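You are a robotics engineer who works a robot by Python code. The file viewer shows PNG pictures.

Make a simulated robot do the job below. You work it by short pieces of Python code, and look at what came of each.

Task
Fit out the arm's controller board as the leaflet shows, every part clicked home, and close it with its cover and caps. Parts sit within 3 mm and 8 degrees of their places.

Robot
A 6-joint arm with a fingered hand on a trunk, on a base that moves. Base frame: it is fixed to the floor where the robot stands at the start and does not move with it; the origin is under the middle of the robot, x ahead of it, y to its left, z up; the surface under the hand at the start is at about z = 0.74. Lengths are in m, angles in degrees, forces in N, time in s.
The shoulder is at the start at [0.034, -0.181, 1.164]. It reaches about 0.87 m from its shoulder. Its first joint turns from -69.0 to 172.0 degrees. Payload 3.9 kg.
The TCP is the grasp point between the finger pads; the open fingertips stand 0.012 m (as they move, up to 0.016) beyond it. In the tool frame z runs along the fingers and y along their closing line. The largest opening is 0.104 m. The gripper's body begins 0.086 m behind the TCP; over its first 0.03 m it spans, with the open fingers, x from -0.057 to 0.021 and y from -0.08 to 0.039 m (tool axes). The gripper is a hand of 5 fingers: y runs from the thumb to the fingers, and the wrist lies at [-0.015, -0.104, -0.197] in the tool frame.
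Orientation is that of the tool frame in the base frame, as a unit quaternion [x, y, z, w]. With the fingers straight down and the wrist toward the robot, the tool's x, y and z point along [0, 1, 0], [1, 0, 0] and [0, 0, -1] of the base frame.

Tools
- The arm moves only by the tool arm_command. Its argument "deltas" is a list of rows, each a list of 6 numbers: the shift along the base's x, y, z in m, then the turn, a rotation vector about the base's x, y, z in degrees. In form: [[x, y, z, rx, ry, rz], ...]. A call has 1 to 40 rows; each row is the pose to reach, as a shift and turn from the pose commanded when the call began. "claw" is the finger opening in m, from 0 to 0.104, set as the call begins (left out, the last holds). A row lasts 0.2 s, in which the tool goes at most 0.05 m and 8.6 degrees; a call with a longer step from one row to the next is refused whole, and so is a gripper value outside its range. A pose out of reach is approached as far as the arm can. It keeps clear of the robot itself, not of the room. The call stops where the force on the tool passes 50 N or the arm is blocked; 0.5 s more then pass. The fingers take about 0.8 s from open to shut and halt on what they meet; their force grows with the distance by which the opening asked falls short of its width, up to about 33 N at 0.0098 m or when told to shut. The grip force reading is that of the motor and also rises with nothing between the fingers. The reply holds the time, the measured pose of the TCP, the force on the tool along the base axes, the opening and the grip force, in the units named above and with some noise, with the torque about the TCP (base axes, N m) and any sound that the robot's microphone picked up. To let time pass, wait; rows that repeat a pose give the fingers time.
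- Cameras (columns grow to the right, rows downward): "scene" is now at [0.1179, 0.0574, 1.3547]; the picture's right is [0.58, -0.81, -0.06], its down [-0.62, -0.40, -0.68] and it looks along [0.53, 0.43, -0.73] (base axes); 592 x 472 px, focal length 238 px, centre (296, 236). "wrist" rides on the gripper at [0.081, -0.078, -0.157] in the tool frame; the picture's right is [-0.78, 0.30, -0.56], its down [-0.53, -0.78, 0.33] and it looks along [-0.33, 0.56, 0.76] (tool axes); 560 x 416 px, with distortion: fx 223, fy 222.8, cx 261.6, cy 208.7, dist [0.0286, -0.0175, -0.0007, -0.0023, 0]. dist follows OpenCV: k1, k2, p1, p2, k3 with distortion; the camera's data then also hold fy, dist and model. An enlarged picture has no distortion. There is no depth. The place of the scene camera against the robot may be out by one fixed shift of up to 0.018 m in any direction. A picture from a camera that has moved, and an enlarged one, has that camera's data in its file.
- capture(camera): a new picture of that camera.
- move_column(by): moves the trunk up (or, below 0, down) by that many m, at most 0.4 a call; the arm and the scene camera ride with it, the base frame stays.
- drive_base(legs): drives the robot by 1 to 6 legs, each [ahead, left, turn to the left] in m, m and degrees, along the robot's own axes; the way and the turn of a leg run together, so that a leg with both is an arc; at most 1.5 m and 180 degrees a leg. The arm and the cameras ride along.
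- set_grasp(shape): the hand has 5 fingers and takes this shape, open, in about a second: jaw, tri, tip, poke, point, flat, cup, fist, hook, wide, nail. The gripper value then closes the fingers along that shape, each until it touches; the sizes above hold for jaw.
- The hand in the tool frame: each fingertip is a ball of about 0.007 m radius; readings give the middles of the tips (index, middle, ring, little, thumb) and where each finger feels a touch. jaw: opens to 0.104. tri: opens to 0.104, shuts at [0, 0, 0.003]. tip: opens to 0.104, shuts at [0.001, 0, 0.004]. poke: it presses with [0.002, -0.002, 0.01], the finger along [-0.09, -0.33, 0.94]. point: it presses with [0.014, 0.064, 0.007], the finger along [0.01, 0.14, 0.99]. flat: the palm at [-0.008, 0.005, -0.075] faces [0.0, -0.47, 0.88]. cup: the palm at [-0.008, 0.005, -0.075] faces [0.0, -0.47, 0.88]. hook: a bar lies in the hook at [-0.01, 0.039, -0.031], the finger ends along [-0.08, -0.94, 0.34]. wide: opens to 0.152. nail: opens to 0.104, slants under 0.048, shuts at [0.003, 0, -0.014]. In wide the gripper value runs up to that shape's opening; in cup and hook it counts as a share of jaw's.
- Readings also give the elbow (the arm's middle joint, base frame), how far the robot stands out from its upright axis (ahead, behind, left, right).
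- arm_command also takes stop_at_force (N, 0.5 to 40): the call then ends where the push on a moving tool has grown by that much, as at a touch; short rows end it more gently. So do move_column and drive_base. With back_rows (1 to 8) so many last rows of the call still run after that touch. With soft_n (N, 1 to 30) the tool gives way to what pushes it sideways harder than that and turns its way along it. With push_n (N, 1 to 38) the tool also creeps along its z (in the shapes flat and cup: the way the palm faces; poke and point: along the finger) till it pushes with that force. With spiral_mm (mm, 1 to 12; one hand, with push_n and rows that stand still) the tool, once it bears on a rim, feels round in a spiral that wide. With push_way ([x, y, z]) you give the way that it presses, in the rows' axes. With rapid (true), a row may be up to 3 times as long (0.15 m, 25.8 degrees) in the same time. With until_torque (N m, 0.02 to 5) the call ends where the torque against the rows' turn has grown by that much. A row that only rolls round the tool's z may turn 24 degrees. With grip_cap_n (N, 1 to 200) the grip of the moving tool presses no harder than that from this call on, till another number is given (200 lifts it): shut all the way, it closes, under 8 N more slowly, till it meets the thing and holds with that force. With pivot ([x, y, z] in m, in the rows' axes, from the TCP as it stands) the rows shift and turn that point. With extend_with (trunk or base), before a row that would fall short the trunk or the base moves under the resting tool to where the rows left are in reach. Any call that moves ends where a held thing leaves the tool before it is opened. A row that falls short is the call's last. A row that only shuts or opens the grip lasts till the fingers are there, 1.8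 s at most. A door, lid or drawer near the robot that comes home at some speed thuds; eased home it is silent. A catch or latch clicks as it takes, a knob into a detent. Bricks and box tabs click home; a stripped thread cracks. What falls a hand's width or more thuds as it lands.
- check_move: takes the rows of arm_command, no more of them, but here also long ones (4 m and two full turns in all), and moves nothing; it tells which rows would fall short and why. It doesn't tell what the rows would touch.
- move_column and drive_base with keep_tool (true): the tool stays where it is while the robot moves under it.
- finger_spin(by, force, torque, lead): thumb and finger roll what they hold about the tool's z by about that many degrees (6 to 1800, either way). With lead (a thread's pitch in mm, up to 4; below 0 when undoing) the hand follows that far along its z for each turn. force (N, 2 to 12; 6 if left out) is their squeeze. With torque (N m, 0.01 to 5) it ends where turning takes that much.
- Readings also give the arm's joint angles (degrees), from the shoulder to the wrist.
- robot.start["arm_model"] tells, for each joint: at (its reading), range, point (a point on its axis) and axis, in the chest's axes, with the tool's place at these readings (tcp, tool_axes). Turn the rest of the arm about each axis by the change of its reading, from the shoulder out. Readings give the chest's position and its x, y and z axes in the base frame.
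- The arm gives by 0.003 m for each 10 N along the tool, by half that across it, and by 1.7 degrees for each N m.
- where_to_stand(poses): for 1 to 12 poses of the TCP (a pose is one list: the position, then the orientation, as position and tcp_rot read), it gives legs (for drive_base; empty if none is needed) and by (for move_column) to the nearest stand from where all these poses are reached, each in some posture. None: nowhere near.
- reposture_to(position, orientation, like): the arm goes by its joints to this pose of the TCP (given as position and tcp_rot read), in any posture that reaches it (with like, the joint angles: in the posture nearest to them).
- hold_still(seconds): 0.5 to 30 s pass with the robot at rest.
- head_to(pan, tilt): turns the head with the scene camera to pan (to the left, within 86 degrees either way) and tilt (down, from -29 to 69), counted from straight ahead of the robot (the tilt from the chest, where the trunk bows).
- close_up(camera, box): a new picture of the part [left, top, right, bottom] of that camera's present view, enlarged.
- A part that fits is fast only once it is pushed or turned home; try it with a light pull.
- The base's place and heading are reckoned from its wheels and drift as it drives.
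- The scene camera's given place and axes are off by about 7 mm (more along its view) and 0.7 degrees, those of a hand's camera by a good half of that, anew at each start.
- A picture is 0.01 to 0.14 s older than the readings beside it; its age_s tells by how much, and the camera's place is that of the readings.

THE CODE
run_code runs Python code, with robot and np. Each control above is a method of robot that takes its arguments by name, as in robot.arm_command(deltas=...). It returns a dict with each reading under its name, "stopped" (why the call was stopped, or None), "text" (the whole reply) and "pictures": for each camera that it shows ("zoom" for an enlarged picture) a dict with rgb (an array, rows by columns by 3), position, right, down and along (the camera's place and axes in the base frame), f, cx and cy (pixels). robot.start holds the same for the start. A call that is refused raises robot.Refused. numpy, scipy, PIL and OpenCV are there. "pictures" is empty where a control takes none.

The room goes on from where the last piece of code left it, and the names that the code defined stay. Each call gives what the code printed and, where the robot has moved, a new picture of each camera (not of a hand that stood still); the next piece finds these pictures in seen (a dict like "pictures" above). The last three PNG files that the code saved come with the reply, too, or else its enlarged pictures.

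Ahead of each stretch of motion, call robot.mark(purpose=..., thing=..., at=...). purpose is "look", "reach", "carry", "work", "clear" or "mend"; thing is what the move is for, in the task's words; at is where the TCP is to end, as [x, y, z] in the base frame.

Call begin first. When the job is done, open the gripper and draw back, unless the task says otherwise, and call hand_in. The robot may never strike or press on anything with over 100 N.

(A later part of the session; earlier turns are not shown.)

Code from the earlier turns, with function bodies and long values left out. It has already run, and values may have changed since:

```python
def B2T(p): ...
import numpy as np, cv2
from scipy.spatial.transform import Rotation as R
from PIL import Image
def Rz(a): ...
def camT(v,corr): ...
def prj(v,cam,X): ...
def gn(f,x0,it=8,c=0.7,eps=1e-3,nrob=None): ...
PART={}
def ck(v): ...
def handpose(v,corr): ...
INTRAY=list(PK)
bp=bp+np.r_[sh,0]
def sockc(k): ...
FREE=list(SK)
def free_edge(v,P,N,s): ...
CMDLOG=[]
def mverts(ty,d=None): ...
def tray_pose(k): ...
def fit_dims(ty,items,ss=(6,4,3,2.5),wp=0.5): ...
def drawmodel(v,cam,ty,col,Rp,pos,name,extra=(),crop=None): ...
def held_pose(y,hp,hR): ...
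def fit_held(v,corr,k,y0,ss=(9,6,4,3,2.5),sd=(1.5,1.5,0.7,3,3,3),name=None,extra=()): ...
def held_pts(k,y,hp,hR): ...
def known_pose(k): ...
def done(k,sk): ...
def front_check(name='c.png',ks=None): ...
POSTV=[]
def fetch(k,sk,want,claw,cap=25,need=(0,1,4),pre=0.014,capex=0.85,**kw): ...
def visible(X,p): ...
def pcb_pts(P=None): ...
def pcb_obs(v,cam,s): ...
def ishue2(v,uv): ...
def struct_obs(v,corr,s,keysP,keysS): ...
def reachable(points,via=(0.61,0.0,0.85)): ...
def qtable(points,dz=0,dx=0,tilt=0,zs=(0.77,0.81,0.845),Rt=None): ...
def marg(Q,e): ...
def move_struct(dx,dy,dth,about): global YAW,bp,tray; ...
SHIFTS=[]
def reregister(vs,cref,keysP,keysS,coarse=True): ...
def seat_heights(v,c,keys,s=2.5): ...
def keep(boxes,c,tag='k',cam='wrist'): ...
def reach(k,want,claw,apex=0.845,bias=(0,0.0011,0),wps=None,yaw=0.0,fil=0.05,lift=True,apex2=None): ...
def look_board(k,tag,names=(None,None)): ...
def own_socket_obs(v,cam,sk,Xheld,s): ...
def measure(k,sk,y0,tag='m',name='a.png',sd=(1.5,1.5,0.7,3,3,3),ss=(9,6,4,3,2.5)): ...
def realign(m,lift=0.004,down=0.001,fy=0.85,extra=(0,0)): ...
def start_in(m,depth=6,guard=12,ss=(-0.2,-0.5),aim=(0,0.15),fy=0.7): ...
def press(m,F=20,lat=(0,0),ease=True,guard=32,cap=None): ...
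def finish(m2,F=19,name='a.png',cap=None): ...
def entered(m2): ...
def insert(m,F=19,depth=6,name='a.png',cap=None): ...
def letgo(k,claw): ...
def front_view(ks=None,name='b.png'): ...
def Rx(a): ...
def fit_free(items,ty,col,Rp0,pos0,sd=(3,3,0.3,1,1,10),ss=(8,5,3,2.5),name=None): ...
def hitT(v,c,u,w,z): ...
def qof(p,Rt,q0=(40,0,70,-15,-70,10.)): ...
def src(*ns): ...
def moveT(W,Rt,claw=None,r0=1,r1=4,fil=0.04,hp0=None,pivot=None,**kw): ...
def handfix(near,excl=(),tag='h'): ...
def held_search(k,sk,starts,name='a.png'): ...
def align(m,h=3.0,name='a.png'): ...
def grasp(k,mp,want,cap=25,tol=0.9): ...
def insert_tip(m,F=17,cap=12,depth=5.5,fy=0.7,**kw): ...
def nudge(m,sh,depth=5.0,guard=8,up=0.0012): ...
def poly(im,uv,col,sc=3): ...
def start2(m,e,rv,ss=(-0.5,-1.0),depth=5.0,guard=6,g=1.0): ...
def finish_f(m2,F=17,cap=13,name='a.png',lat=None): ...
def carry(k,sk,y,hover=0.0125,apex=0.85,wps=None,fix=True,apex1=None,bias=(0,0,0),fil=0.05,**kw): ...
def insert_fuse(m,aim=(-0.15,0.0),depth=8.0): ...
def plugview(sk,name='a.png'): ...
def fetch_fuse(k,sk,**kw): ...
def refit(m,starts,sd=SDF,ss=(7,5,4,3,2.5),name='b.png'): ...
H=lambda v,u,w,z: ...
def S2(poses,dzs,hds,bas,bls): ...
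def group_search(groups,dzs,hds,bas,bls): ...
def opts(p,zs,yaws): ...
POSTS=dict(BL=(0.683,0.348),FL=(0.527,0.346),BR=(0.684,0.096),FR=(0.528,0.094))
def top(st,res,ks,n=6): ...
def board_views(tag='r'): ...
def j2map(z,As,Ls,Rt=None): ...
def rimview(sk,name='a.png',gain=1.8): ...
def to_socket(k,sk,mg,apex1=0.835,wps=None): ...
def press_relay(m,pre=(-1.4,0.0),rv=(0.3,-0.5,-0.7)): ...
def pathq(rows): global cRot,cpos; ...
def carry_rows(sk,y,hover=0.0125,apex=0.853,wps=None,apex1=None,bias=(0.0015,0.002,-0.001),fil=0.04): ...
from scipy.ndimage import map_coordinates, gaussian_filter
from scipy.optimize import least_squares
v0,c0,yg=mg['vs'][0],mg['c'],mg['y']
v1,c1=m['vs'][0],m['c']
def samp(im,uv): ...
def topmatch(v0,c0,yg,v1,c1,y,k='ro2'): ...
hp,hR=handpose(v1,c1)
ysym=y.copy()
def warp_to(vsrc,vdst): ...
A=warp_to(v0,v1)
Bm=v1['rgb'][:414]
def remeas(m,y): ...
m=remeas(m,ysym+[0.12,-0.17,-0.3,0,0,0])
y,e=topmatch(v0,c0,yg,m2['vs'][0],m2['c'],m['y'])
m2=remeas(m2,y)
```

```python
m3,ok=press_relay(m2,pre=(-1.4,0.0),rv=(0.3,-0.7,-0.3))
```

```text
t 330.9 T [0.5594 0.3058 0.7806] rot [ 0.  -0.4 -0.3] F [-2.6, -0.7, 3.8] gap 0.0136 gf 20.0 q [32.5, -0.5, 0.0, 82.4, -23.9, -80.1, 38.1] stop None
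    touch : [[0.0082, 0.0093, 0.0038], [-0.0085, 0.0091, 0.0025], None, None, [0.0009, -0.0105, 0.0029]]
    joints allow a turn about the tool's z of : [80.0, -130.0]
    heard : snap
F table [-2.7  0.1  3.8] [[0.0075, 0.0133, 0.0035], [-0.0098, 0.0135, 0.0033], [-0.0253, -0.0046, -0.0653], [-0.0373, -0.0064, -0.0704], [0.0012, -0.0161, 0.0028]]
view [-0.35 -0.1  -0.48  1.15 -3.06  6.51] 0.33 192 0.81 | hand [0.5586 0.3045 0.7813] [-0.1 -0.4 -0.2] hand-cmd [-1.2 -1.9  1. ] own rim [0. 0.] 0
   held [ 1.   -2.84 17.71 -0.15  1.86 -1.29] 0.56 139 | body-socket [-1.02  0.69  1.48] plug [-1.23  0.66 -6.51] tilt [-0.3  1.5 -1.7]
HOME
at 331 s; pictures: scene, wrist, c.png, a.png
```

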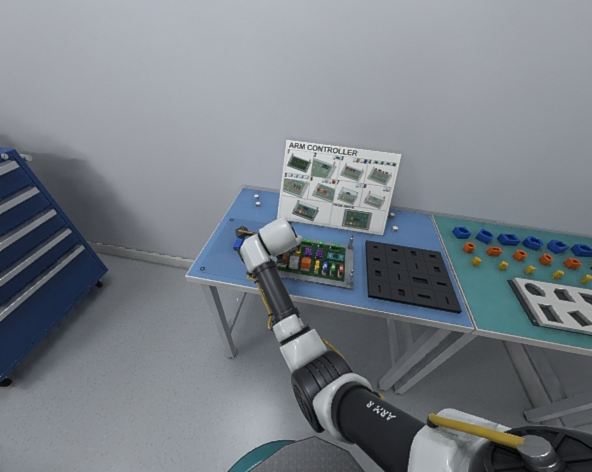

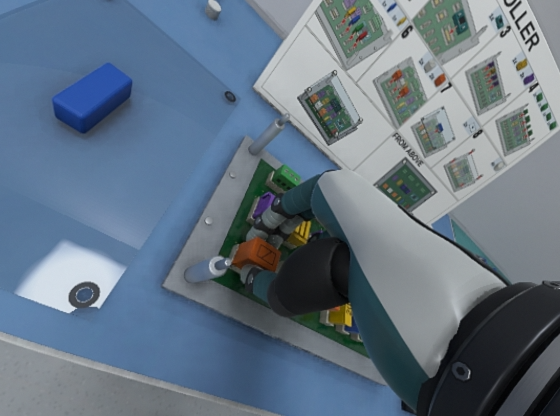

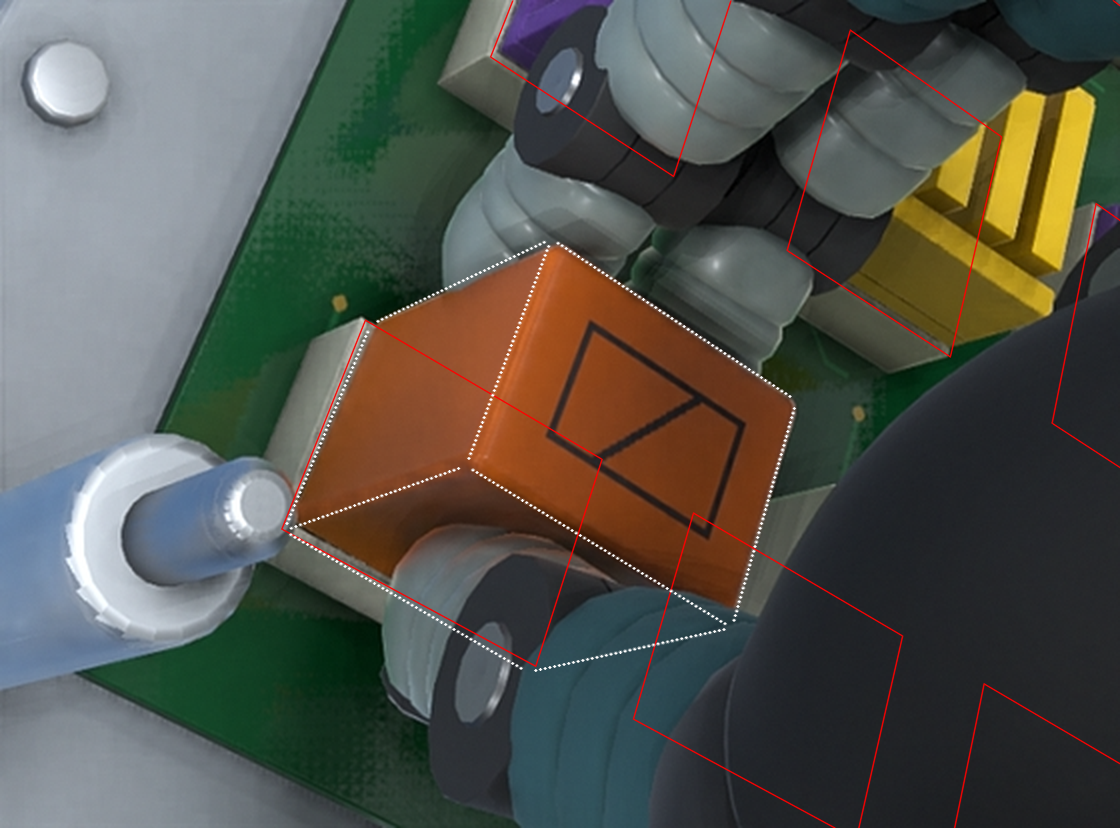

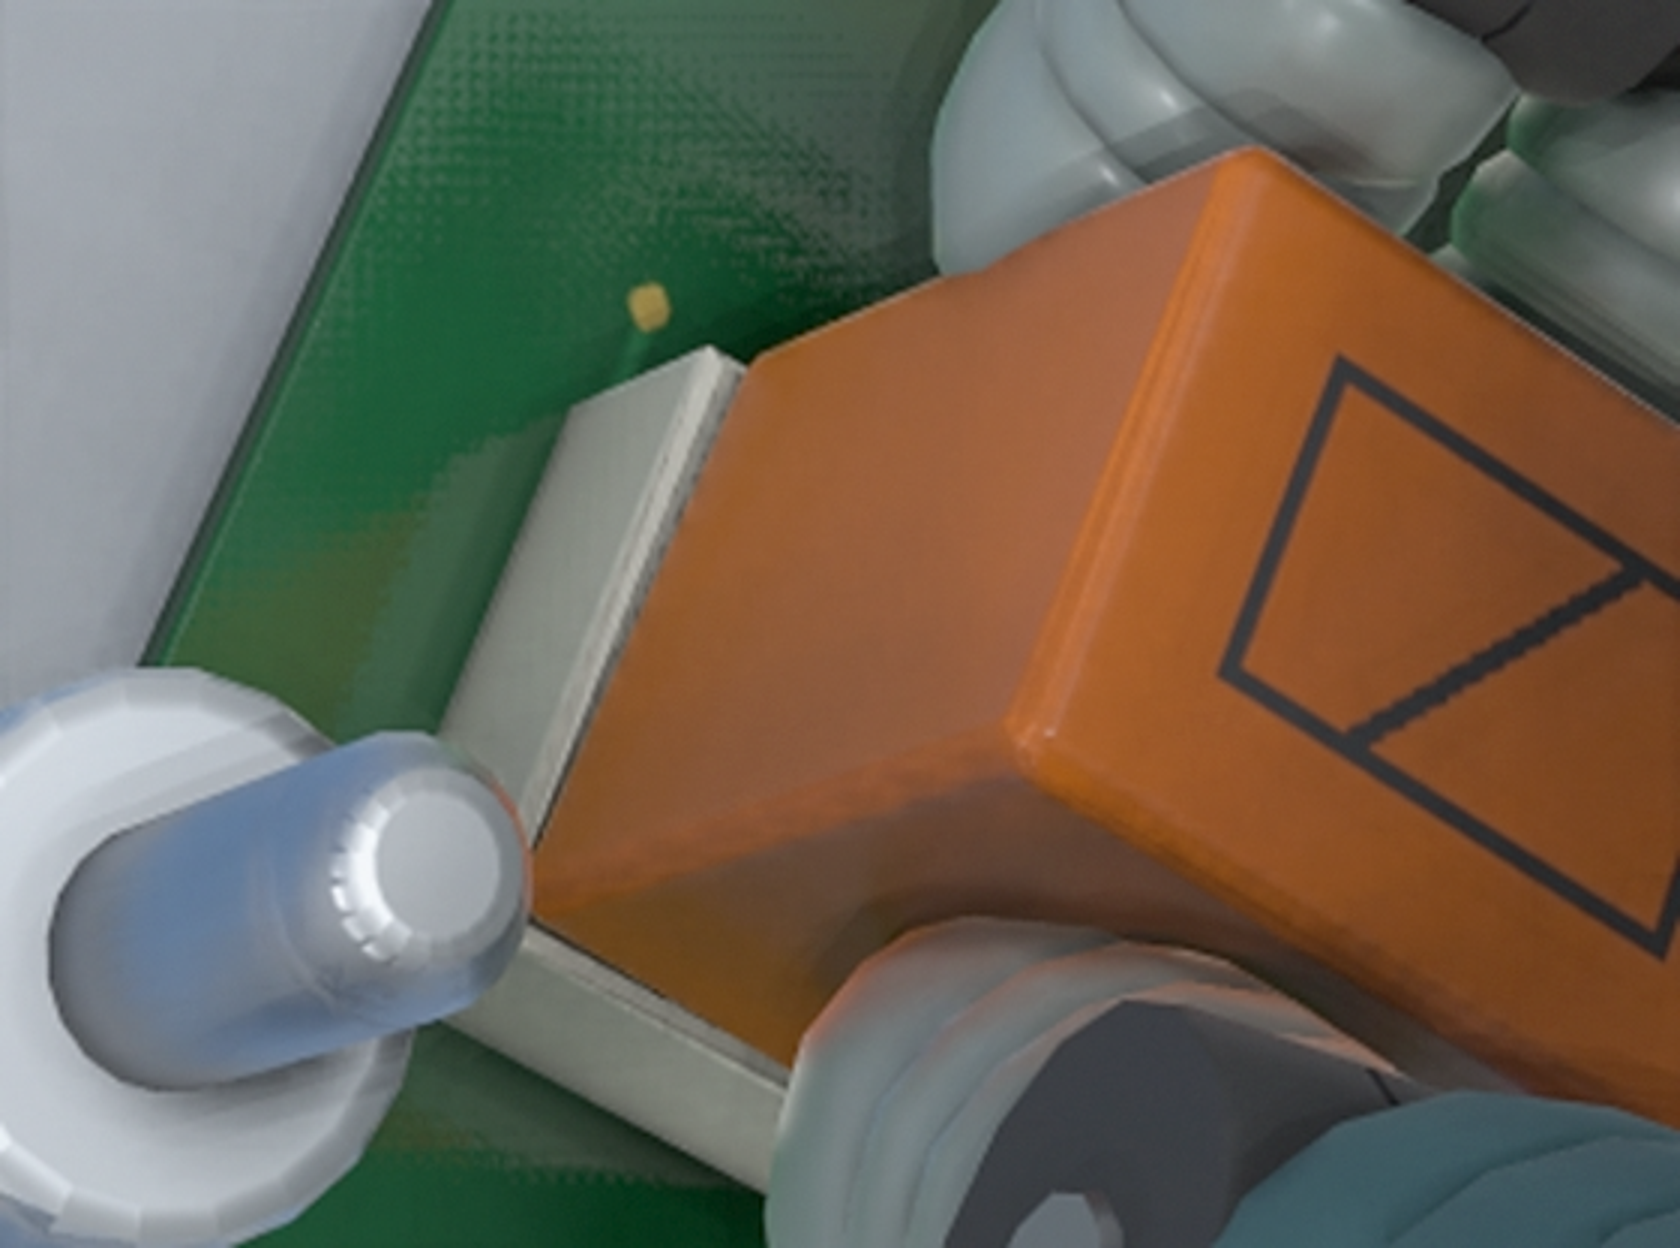

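```python
keep([[170,235,250,295],[235,105,305,165],[45,55,145,135],[55,270,120,320],[200,75,260,120],[185,0,245,45]],m3['c'])
letgo('ro2',0.031); done('ro2','r1'); print(FREE,INTRAY)
print(len(POSTV)); 
for i,v in enumerate(POSTV): print(i,v['cam'],round(v['f']),v['t'],B2T(v['tp']).round(3),v['bp'].round(4))
print(SHIFTS)
```

```text
t 333.1 T [0.5595 0.3056 0.7808] rot [-0.1 -0.4 -0.3] F [-0.8, -0.2, -0.9] gap 0.0304 gf 0.1 q [32.5, -0.4, 0.0, 82.5, -24.0, -80.2, 38.0] stop None
    mean force : [-0.34, 0.05, 0.02]
    joints allow a turn about the tool's z of : [90.0, -130.0]
[[0.0091, 0.0228, 0.0036], [-0.009, 0.0234, 0.0037], [-0.0248, -0.007, -0.0555], [-0.0365, -0.0089, -0.0626], [-0.0003, -0.0233, 0.0027]]
[] []
44
0 wrist 1327 66.0 [0.61  0.271 0.786] [0.6047 0.2178 0.7621 0.2876]
1 wrist 1325 66.0 [0.61  0.271 0.786] [0.6047 0.2178 0.7621 0.2876]
2 wrist 1259 66.0 [0.61  0.271 0.786] [0.6047 0.2178 0.7621 0.2876]
3 wrist 1321 78.5 [0.61  0.309 0.786] [0.6047 0.2178 0.7621 0.2876]
4 wrist 1327 78.5 [0.61  0.309 0.786] [0.6047 0.2178 0.7621 0.2876]
5 wrist 1327 78.5 [0.61  0.309 0.786] [0.6047 0.2178 0.7621 0.2876]
6 wrist 1247 78.5 [0.61  0.309 0.786] [0.6047 0.2178 0.7621 0.2876]
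7 wrist 1192 78.5 [0.61  0.309 0.786] [0.6047 0.2178 0.7621 0.2876]
8 wrist 954 78.5 [0.61  0.309 0.786] [0.6047 0.2178 0.7621 0.2876]
9 wrist 1333 78.5 [0.61  0.309 0.786] [0.6047 0.2178 0.7621 0.2876]
10 wrist 1247 89.7 [0.603 0.1   0.869] [0.6043 0.2206 0.7621 0.6815]
11 wrist 1317 89.7 [0.603 0.1   0.869] [0.6043 0.2206 0.7621 0.6815]
12 wrist 1327 89.7 [0.603 0.1   0.869] [0.6043 0.2206 0.7621 0.6815]
13 wrist 1321 129.0 [0.662 0.307 0.79 ] [0.6043 0.2206 0.7621 0.6815]
14 wrist 1325 129.0 [0.662 0.307 0.79 ] [0.6043 0.2206 0.7621 0.6815]
15 wrist 1261 129.0 [0.662 0.307 0.79 ] [0.6043 0.2206 0.7621 0.6815]
16 wrist 1142 274.2 [0.609 0.131 0.869] [0.6043 0.2206 0.7621 0.6815]
17 wrist 1317 274.2 [0.609 0.131 0.869] [0.6043 0.2206 0.7621 0.6815]
18 wrist 1329 274.2 [0.609 0.131 0.869] [0.6043 0.2206 0.7621 0.6815]
19 wrist 1090 280.9 [ 0.672 -0.069  0.851] [0.6051 0.215  0.7621 0.2106]
20 wrist 1243 280.9 [ 0.672 -0.069  0.851] [0.6051 0.215  0.7621 0.2106]
21 wrist 1329 289.4 [0.556 0.229 0.795] [0.6051 0.215  0.7621 0.2106]
22 wrist 1166 289.4 [0.556 0.229 0.795] [0.6051 0.215  0.7621 0.2106]
23 wrist 1064 289.4 [0.556 0.229 0.795] [0.6051 0.215  0.7621 0.2106]
24 wrist 1236 302.0 [ 0.648 -0.005  0.795] [0.6051 0.215  0.7621 0.2106]
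25 wrist 1323 308.0 [0.558 0.269 0.794] [0.6051 0.215  0.7621 0.2106]
26 wrist 1242 308.0 [0.558 0.269 0.794] [0.6051 0.215  0.7621 0.2106]
27 wrist 1321 308.0 [0.558 0.269 0.794] [0.6051 0.215  0.7621 0.2106]
28 wrist 1119 308.0 [0.558 0.269 0.794] [0.6051 0.215  0.7621 0.2106]
29 wrist 196 318.9 [ 0.711 -0.2    0.795] [0.6051 0.215  0.7621 0.2106]
30 wrist 196 321.9 [ 0.708 -0.202  0.774] [0.6051 0.215  0.7621 0.2106]
31 wrist 1039 321.9 [ 0.708 -0.202  0.774] [0.6051 0.215  0.7621 0.2106]
32 wrist 1540 326.7 [0.558 0.306 0.791] [0.6051 0.215  0.7621 0.2106]
33 wrist 1550 326.7 [0.558 0.306 0.791] [0.6051 0.215  0.7621 0.2106]
34 wrist 1163 326.7 [0.558 0.306 0.791] [0.6051 0.215  0.7621 0.2106]
35 wrist 1864 326.7 [0.558 0.306 0.791] [0.6051 0.215  0.7621 0.2106]
36 wrist 2073 326.7 [0.558 0.306 0.791] [0.6051 0.215  0.7621 0.2106]
37 wrist 2073 326.7 [0.558 0.306 0.791] [0.6051 0.215  0.7621 0.2106]
38 wrist 1540 330.9 [0.559 0.306 0.781] [0.6051 0.215  0.7621 0.2106]
39 wrist 1550 330.9 [0.559 0.306 0.781] [0.6051 0.215  0.7621 0.2106]
40 wrist 1162 330.9 [0.559 0.306 0.781] [0.6051 0.215  0.7621 0.2106]
41 wrist 1864 330.9 [0.559 0.306 0.781] [0.6051 0.215  0.7621 0.2106]
42 wrist 2073 330.9 [0.559 0.306 0.781] [0.6051 0.215  0.7621 0.2106]
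43 wrist 2073 330.9 [0.559 0.306 0.781] [0.6051 0.215  0.7621 0.2106]
[(np.float64(-8.673617379884035e-18), np.float64(0.002999999999999989), 0, array([0.6047, 0.2178])), (np.float64(-0.00036120964644381637), np.float64(-0.00015788131918031967), np.float64(0.3938355417583296), array([0.6047, 0.2208])), (0.001, -0.005, 0, array([0.6043, 0.2206])), (np.float64(-0.0001757974484295488), np.float64(-0.0006603262566084178), np.float64(-0.47087884470959074), array([0.6053, 0.2156]))]
at 333 s; pictures: scene, wrist, 3459_zoom.png, 3460_zoom.png, 3461_zoom.png
```

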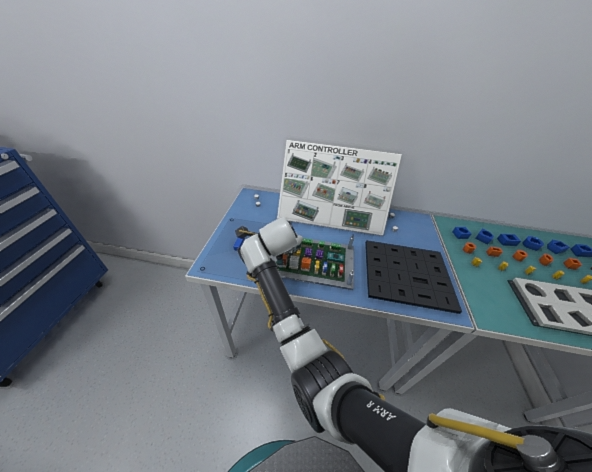

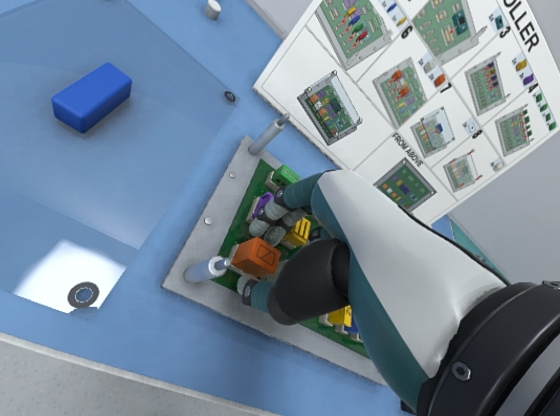

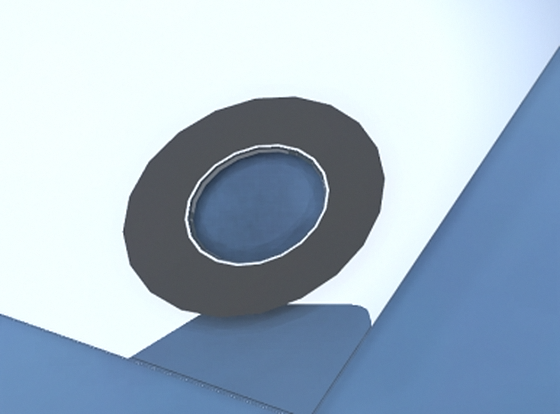

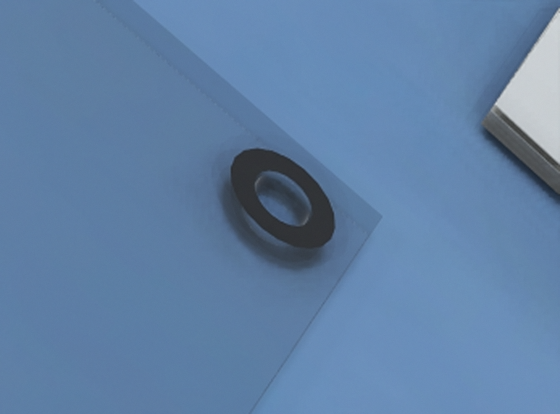

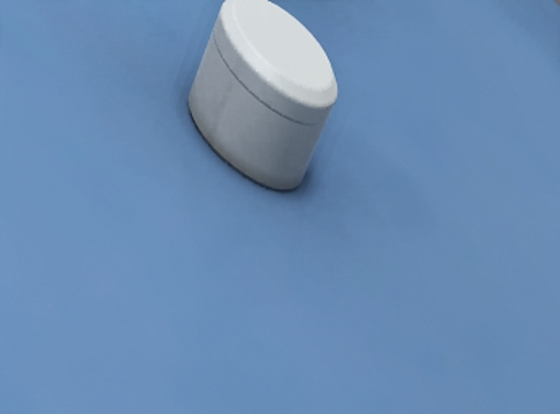

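```python
from PIL import ImageDraw
def sheet(vs,idx,name,cols=6,w=280,h=207):
    rows=(len(idx)+cols-1)//cols; S=Image.new('RGB',(cols*w,rows*h))
    for j,i in enumerate(idx):
        im=Image.fromarray(vs[i]['rgb']).resize((w,h)); ImageDraw.Draw(im).text((4,4),str(i),fill=(255,0,0)); S.paste(im,((j%cols)*w,(j//cols)*h))
    S.save(name)
sheet(POSTV,list(range(0,24)),'a.png'); sheet(POSTV,list(range(24,44)),'b.png')
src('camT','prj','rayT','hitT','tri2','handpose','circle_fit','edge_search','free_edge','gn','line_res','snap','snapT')
```

```text
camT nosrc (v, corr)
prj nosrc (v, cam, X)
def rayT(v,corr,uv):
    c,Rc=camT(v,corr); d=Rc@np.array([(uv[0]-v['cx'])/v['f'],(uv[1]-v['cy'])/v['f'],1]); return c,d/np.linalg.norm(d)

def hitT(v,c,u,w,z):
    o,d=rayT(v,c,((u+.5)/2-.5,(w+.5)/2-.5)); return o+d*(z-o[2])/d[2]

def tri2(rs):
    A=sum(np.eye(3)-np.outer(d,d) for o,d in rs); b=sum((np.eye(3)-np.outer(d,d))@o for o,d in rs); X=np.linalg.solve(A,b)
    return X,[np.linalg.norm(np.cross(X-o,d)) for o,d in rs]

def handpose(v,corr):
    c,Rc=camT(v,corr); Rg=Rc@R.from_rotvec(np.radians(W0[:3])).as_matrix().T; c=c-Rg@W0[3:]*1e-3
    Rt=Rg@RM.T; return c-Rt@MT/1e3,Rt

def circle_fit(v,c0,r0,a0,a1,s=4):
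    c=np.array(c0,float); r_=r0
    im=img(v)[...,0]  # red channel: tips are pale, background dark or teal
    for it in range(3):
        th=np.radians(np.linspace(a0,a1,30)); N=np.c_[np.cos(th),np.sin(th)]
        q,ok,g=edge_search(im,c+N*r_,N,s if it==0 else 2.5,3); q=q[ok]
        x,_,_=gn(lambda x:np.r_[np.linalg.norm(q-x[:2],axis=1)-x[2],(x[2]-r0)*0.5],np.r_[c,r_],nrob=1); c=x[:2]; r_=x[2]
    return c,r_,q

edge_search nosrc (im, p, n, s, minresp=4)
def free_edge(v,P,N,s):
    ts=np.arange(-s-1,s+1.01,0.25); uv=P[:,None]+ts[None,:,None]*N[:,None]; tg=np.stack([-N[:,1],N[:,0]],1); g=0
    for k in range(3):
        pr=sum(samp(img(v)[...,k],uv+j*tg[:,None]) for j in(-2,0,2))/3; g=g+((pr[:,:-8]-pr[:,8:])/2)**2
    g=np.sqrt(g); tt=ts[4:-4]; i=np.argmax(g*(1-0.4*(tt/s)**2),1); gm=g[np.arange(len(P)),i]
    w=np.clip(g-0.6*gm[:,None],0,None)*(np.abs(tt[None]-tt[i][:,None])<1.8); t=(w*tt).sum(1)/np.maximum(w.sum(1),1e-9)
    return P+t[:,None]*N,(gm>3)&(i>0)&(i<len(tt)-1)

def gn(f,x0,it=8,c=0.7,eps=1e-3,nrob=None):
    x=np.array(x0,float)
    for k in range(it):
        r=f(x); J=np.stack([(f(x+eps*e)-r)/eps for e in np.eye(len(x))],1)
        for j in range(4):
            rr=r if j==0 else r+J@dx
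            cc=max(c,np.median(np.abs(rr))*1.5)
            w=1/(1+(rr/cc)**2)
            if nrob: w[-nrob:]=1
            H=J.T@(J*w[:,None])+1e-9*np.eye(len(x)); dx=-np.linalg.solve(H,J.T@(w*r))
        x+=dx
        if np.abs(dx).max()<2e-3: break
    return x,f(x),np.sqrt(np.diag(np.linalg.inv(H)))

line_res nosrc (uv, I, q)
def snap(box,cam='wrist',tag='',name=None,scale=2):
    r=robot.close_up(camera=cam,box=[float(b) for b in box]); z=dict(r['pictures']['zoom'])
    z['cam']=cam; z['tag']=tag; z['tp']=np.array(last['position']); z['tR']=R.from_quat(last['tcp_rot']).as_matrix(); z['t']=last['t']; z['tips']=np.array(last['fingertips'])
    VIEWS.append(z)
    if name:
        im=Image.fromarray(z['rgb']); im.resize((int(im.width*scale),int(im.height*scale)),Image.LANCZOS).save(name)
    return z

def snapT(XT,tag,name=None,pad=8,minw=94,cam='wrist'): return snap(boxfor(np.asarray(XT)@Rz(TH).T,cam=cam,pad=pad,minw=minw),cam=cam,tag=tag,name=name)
at 333 s; pictures: a.png, b.png
```

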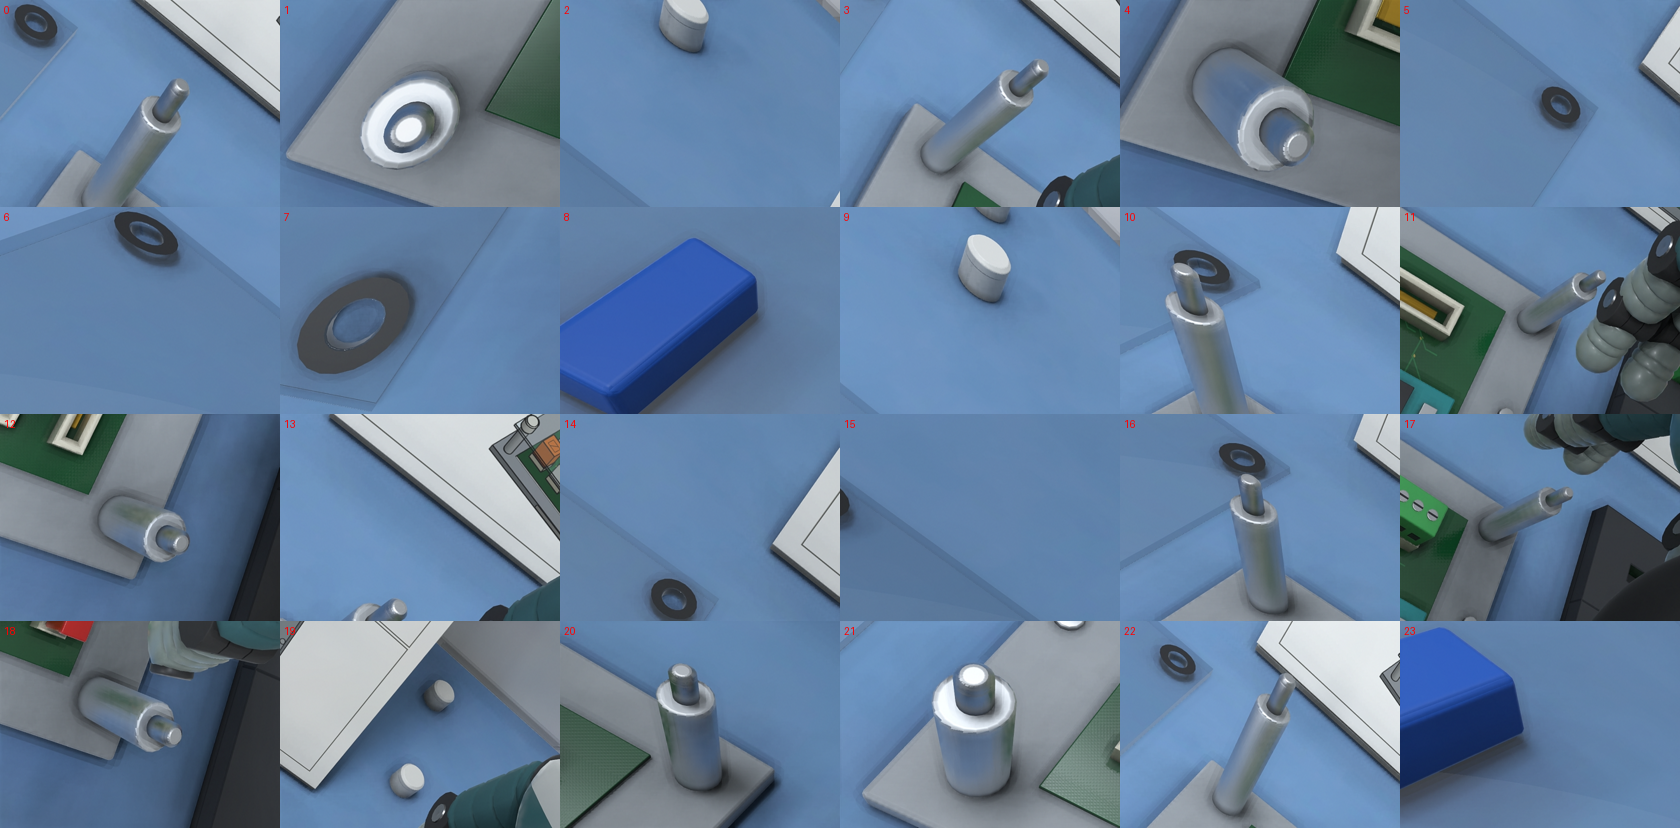

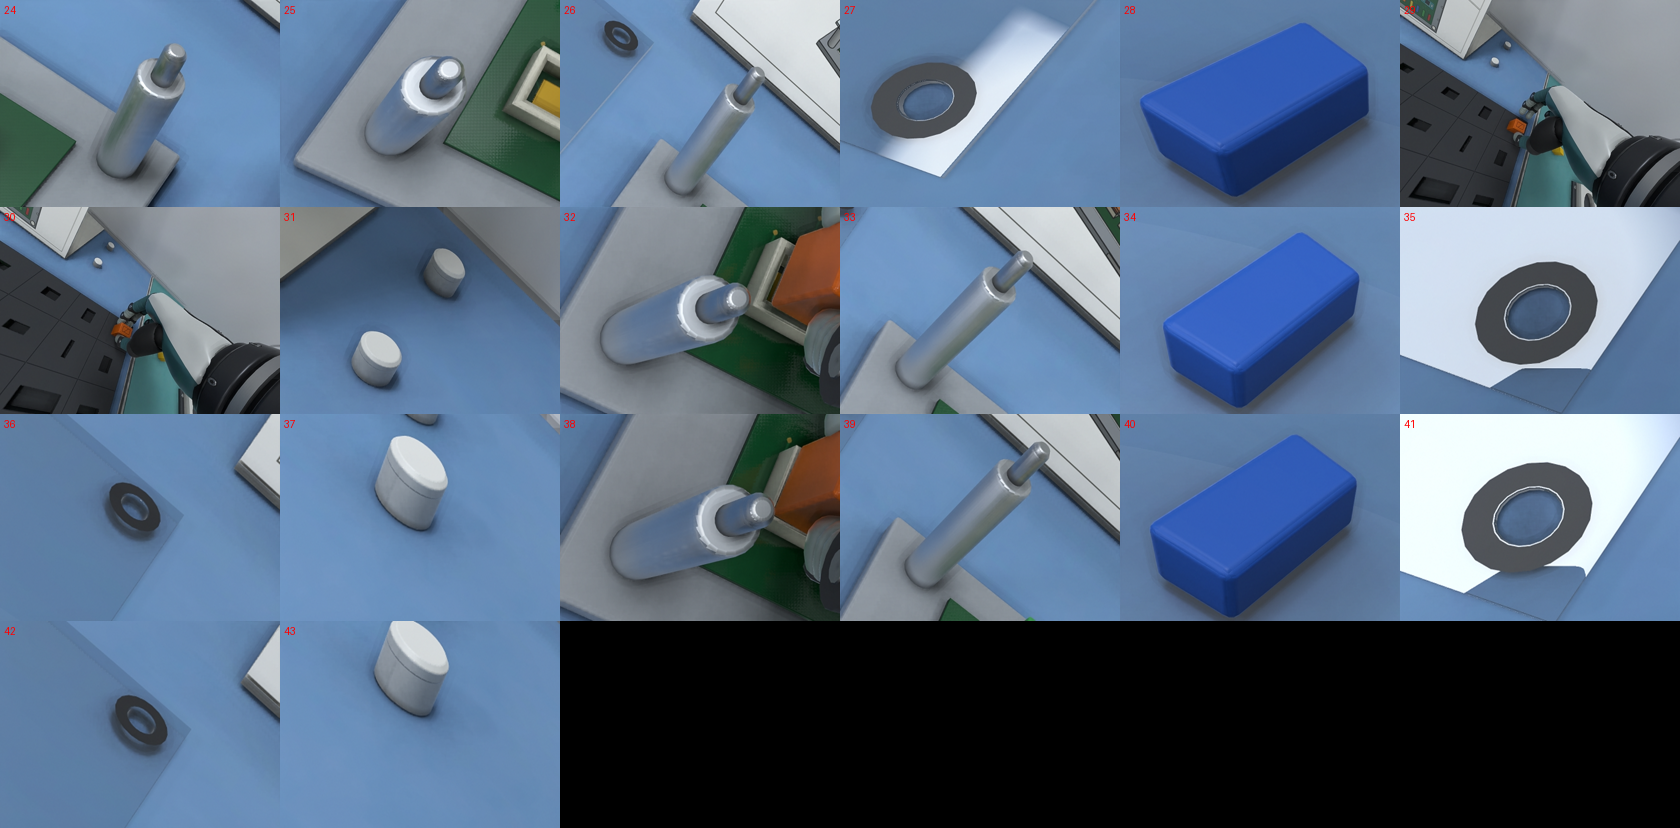

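```python
def toB(X,b=None):
    b=bp if b is None else b; return (np.asarray(X,float)-[b[0],b[1],0])@Rz(-b[3]).T
def fromB(X,b=None):
    b=bp if b is None else b; return np.asarray(X,float)@Rz(b[3]).T+[b[0],b[1],0]
def camB(v,corr=None):
    c,Rc=camT(v,v['corr'] if corr is None else corr); b=v.get('bp',bp); return toB(c,b),Rz(-b[3])@Rc
def rev_pts(cam,ctr,items,Rp=np.eye(3),n=16):
    """edge points and tangents of a round thing (mm sizes); ctr is its origin in m, Rp its axes"""
    cl=Rp.T@(cam[0]-ctr)*1e3; ph=np.arctan2(cl[1],cl[0]); D=np.hypot(cl[0],cl[1]); P=[];Tg=[];K=[]
    for j,it in enumerate(items):
        if it[0]=='sil':
            _,r_,z0,z1=it; al=np.arccos(np.clip(r_/D,-1,1))
            for sg in (1,-1):
                for z in np.linspace(z0,z1,n//2): P.append([r_*np.cos(ph+sg*al),r_*np.sin(ph+sg*al),z]); Tg.append([0,0,1]); K.append(j)
        else:
            _,r_,z,part=it; a0,a1={'all':(-180,180-360/(2*n)),'near':(-70,70),'far':(110,250)}[part] if isinstance(part,str) else part
            for t in np.radians(np.linspace(a0,a1,2*n if part=='all' else n))+ph: P.append([r_*np.cos(t),r_*np.sin(t),z]); Tg.append([-np.sin(t),np.cos(t),0]); K.append(j)
    return np.array(P)@Rp.T*1e-3+ctr,np.array(Tg)@Rp.T,np.array(K)
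def edge_obs(v,cam,P,Tg,s,mask=None):
    uv=prj(v,cam,P); t=prj(v,cam,P+Tg*1e-4)-uv; t/=np.maximum(np.linalg.norm(t,axis=1,keepdims=True),1e-9); N=np.c_[t[:,1],-t[:,0]]
    h,w=v['rgb'].shape[:2]; ins=(uv[:,0]>s+3)&(uv[:,0]<w-s-4)&(uv[:,1]>s+3)&(uv[:,1]<h-s-4)
    q,ok=free_edge(v,uv,N,s); ok&=ins
    if mask is not None: ok&=mask
    return np.nonzero(ok)[0],q[ok],N[ok]
def multi_fit(obs,x0,sd,ss=(12,8,5,3,2.5),c=0.4):
    """obs: list of (view, camfun(x), ptsfun(x,cam))"""
    x=np.array(x0,float); x0=x.copy()
    for s in ss:
        O=[]
        for v,cf,pf in obs:
            cam=cf(x); P,Tg=pf(x,cam)[:2]; O.append(edge_obs(v,cam,P,Tg,s*v['f']/1300))
        def f(x):
            out=[]
            for (v,cf,pf),(I,q,N) in zip(obs,O):
                cam=cf(x); out.append(((prj(v,cam,pf(x,cam)[0][I])-q)*N).sum(1)*0.5*min(1,1300/v['f']))
            return np.r_[np.concatenate(out),(x-x0)/np.array(sd)]
        x,r,sg=gn(f,x,it=4,nrob=len(x),c=c)
    return x,np.median(np.abs(r[:-len(x)]))*2,len(r)-len(x),sg
def show_fit(obs,x,name,cols=3,sc=1):
    ims=[]
    for v,cf,pf in obs:
        cam=cf(x); uv=prj(v,cam,pf(x,cam)[0]); im=Image.fromarray(v['rgb']).resize((560*sc,414*sc),Image.BICUBIC); d=ImageDraw.Draw(im)
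        kx,ky=560*sc/v['rgb'].shape[1],414*sc/v['rgb'].shape[0]
        for u,w in uv: u=(u+.5)*kx-.5; w=(w+.5)*ky-.5; d.ellipse([u-1,w-1,u+1,w+1],fill=(255,0,0))
        ims.append(im)
    rows=(len(ims)+cols-1)//cols; S=Image.new('RGB',(cols*560*sc,rows*414*sc))
    for j,im in enumerate(ims): S.paste(im,((j%cols)*560*sc,(j//cols)*414*sc))
    S.save(name)
bM=np.array([0.6043,0.2206,0.7621,0.6815])
PB={k:toB(np.r_[POSTS[k],0],bM)[:2]*1e3 for k in POSTS}; print(PB)
PV={'FL':[1,4,21,25,32,38],'BL':[0,3,10,16,22,26,33,39],'BR':[11,17,20,24],'FR':[12,18]}
def post_items(g): 
    rp,rn,zs,zt,rf=g
    return [('sil',rp,758,zs-3),('sil',rn,zs+6,zt-3),('circ',rp,751.5,'near'),('circ',rn,zs,'near'),('circ',rf,zt,'all')]
g0=[6.5,3.0,800,814,1.8]
def post_obs(k,fixg=None):
    return [(POSTV[i],(lambda x,i=i:camB(POSTV[i])),(lambda x,cam:rev_pts(cam,np.r_[x[:2]*1e-3,0],post_items(x[2:7] if fixg is None else fixg)))) for i in PV[k]]
show_fit(post_obs('FL'),np.r_[PB['FL'],g0],'a.png'); show_fit(post_obs('BL'),np.r_[PB['BL'],g0],'b.png')
```

```text
{'BL': array([ 80.2097, 126.4549]), 'FL': array([-75.803 , 126.3105]), 'BR': array([  78.2124, -125.5391]), 'FR': array([ -77.8004, -125.6835])}
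at 333 s; pictures: a.png, b.png
```

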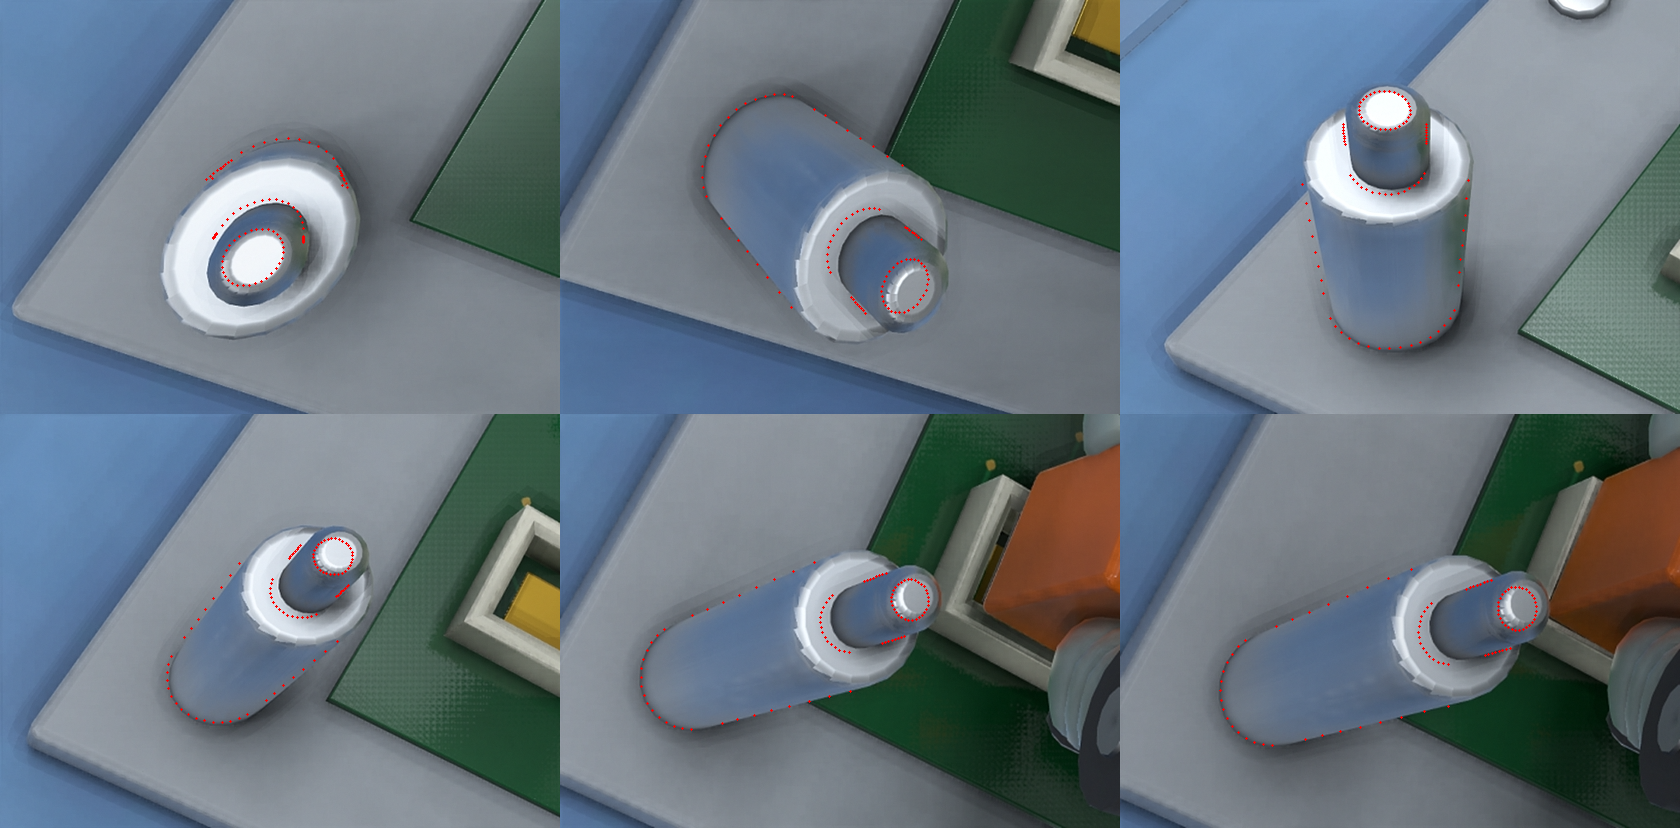

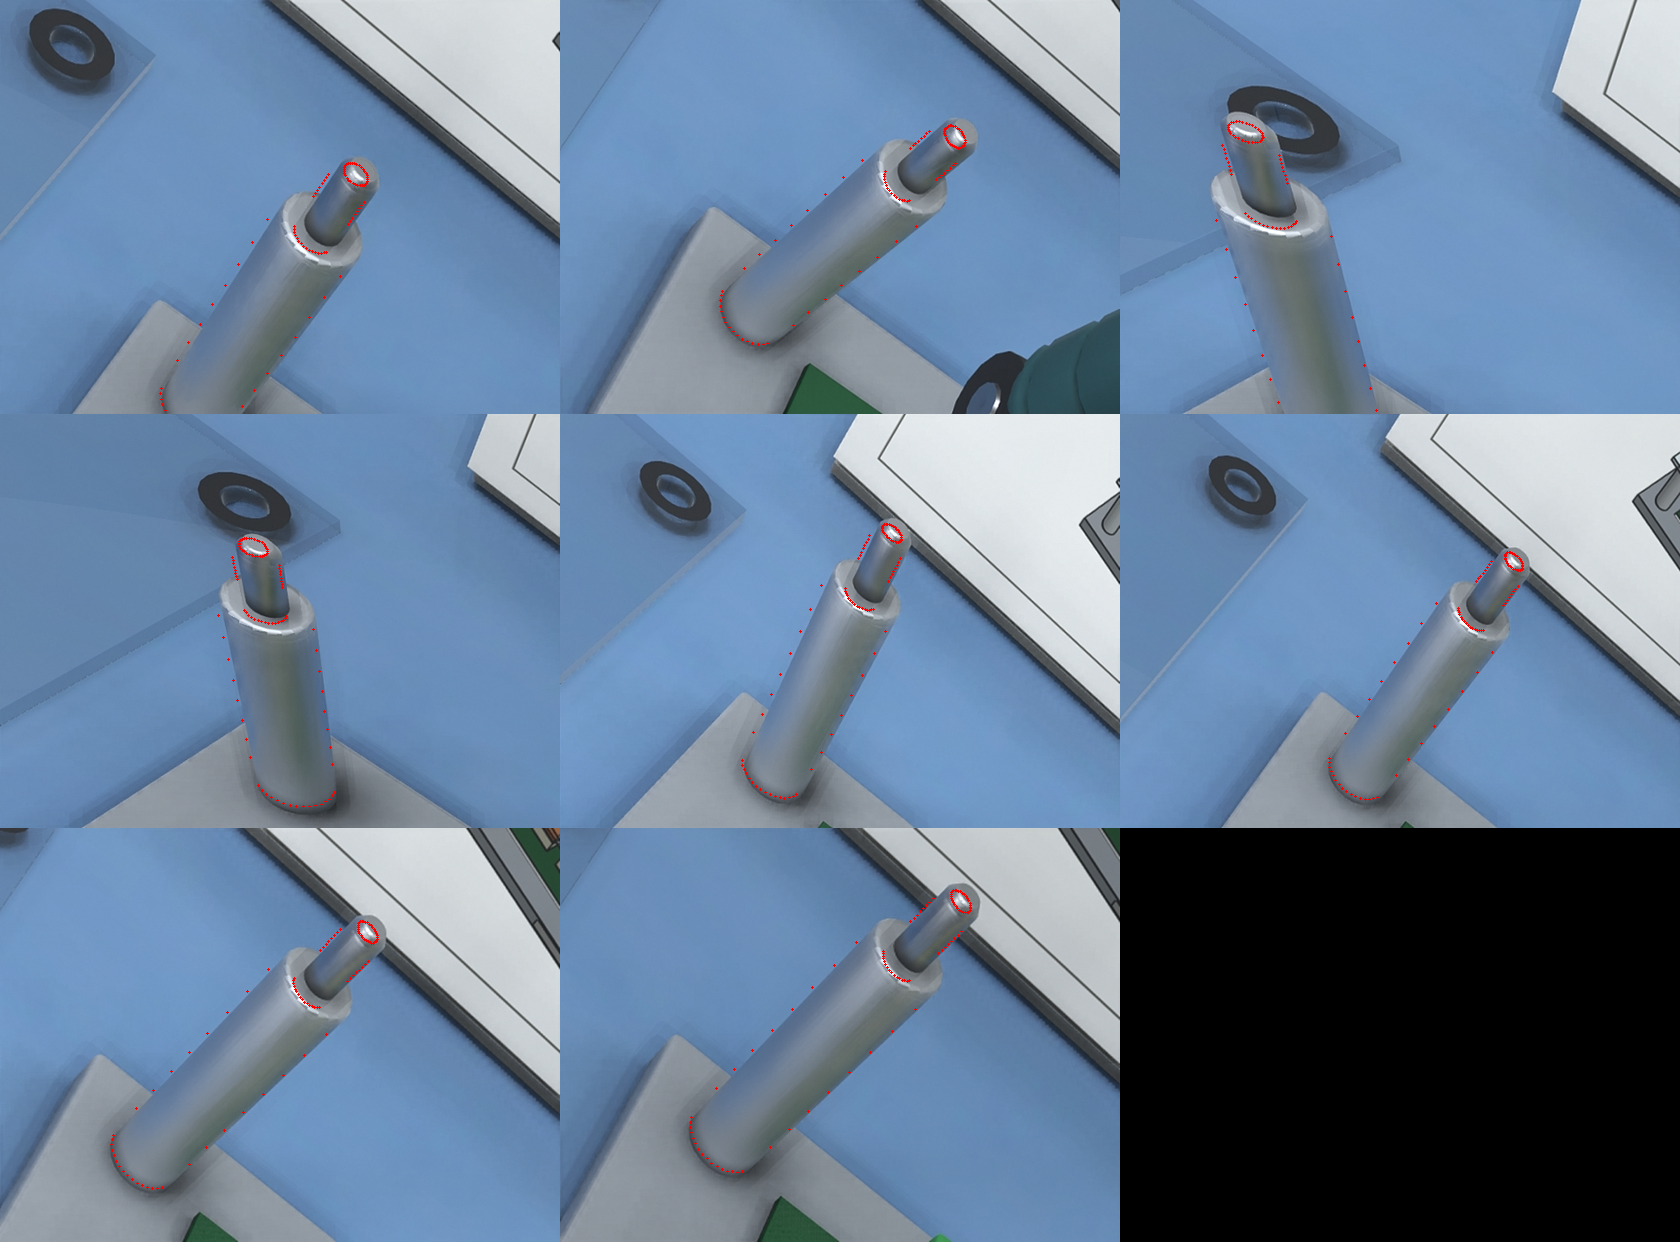

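```python
g0=[6.5,3.0,801.5,814,1.5]
xFL,e,n,sg=multi_fit(post_obs('FL'),np.r_[PB['FL'],g0],[2,2,1,0.5,2,2,0.3],ss=(8,6,4,3,2.5)); print('FL',xFL.round(2),round(e,2),n,sg.round(2))
show_fit(post_obs('FL'),xFL,'a.png'); PG=xFL[2:].copy()
PIN={'FL':xFL[:2]}
for k in ('BL','BR','FR'):
    x,e,n,sg=multi_fit(post_obs(k,PG),PB[k],[2,2],ss=(9,6,4,3,2.5)); print(k,x.round(2),round(e,2),n,sg.round(2)); PIN[k]=x
show_fit(post_obs('BL',PG),PIN['BL'],'b.png')
show_fit([(v,cf,lambda x,cam,pf=pf:pf(PIN['BR'],cam)) for v,cf,pf in post_obs('BR',PG)]+[(v,cf,lambda x,cam,pf=pf:pf(PIN['FR'],cam)) for v,cf,pf in post_obs('FR',PG)],None,'c.png')
```

```text
FL [-75.75 126.02   6.45   3.   802.17 815.15   1.55] 0.94 552 [0.01 0.01 0.02 0.02 0.13 0.07 0.01]
BL [ 80.46 126.08] 0.84 667 [0.03 0.02]
BR [  79.55 -125.56] 1.18 317 [0.03 0.03]
FR [ -77.97 -124.85] 0.89 150 [0.03 0.05]
at 333 s; pictures: a.png, b.png, c.png
```

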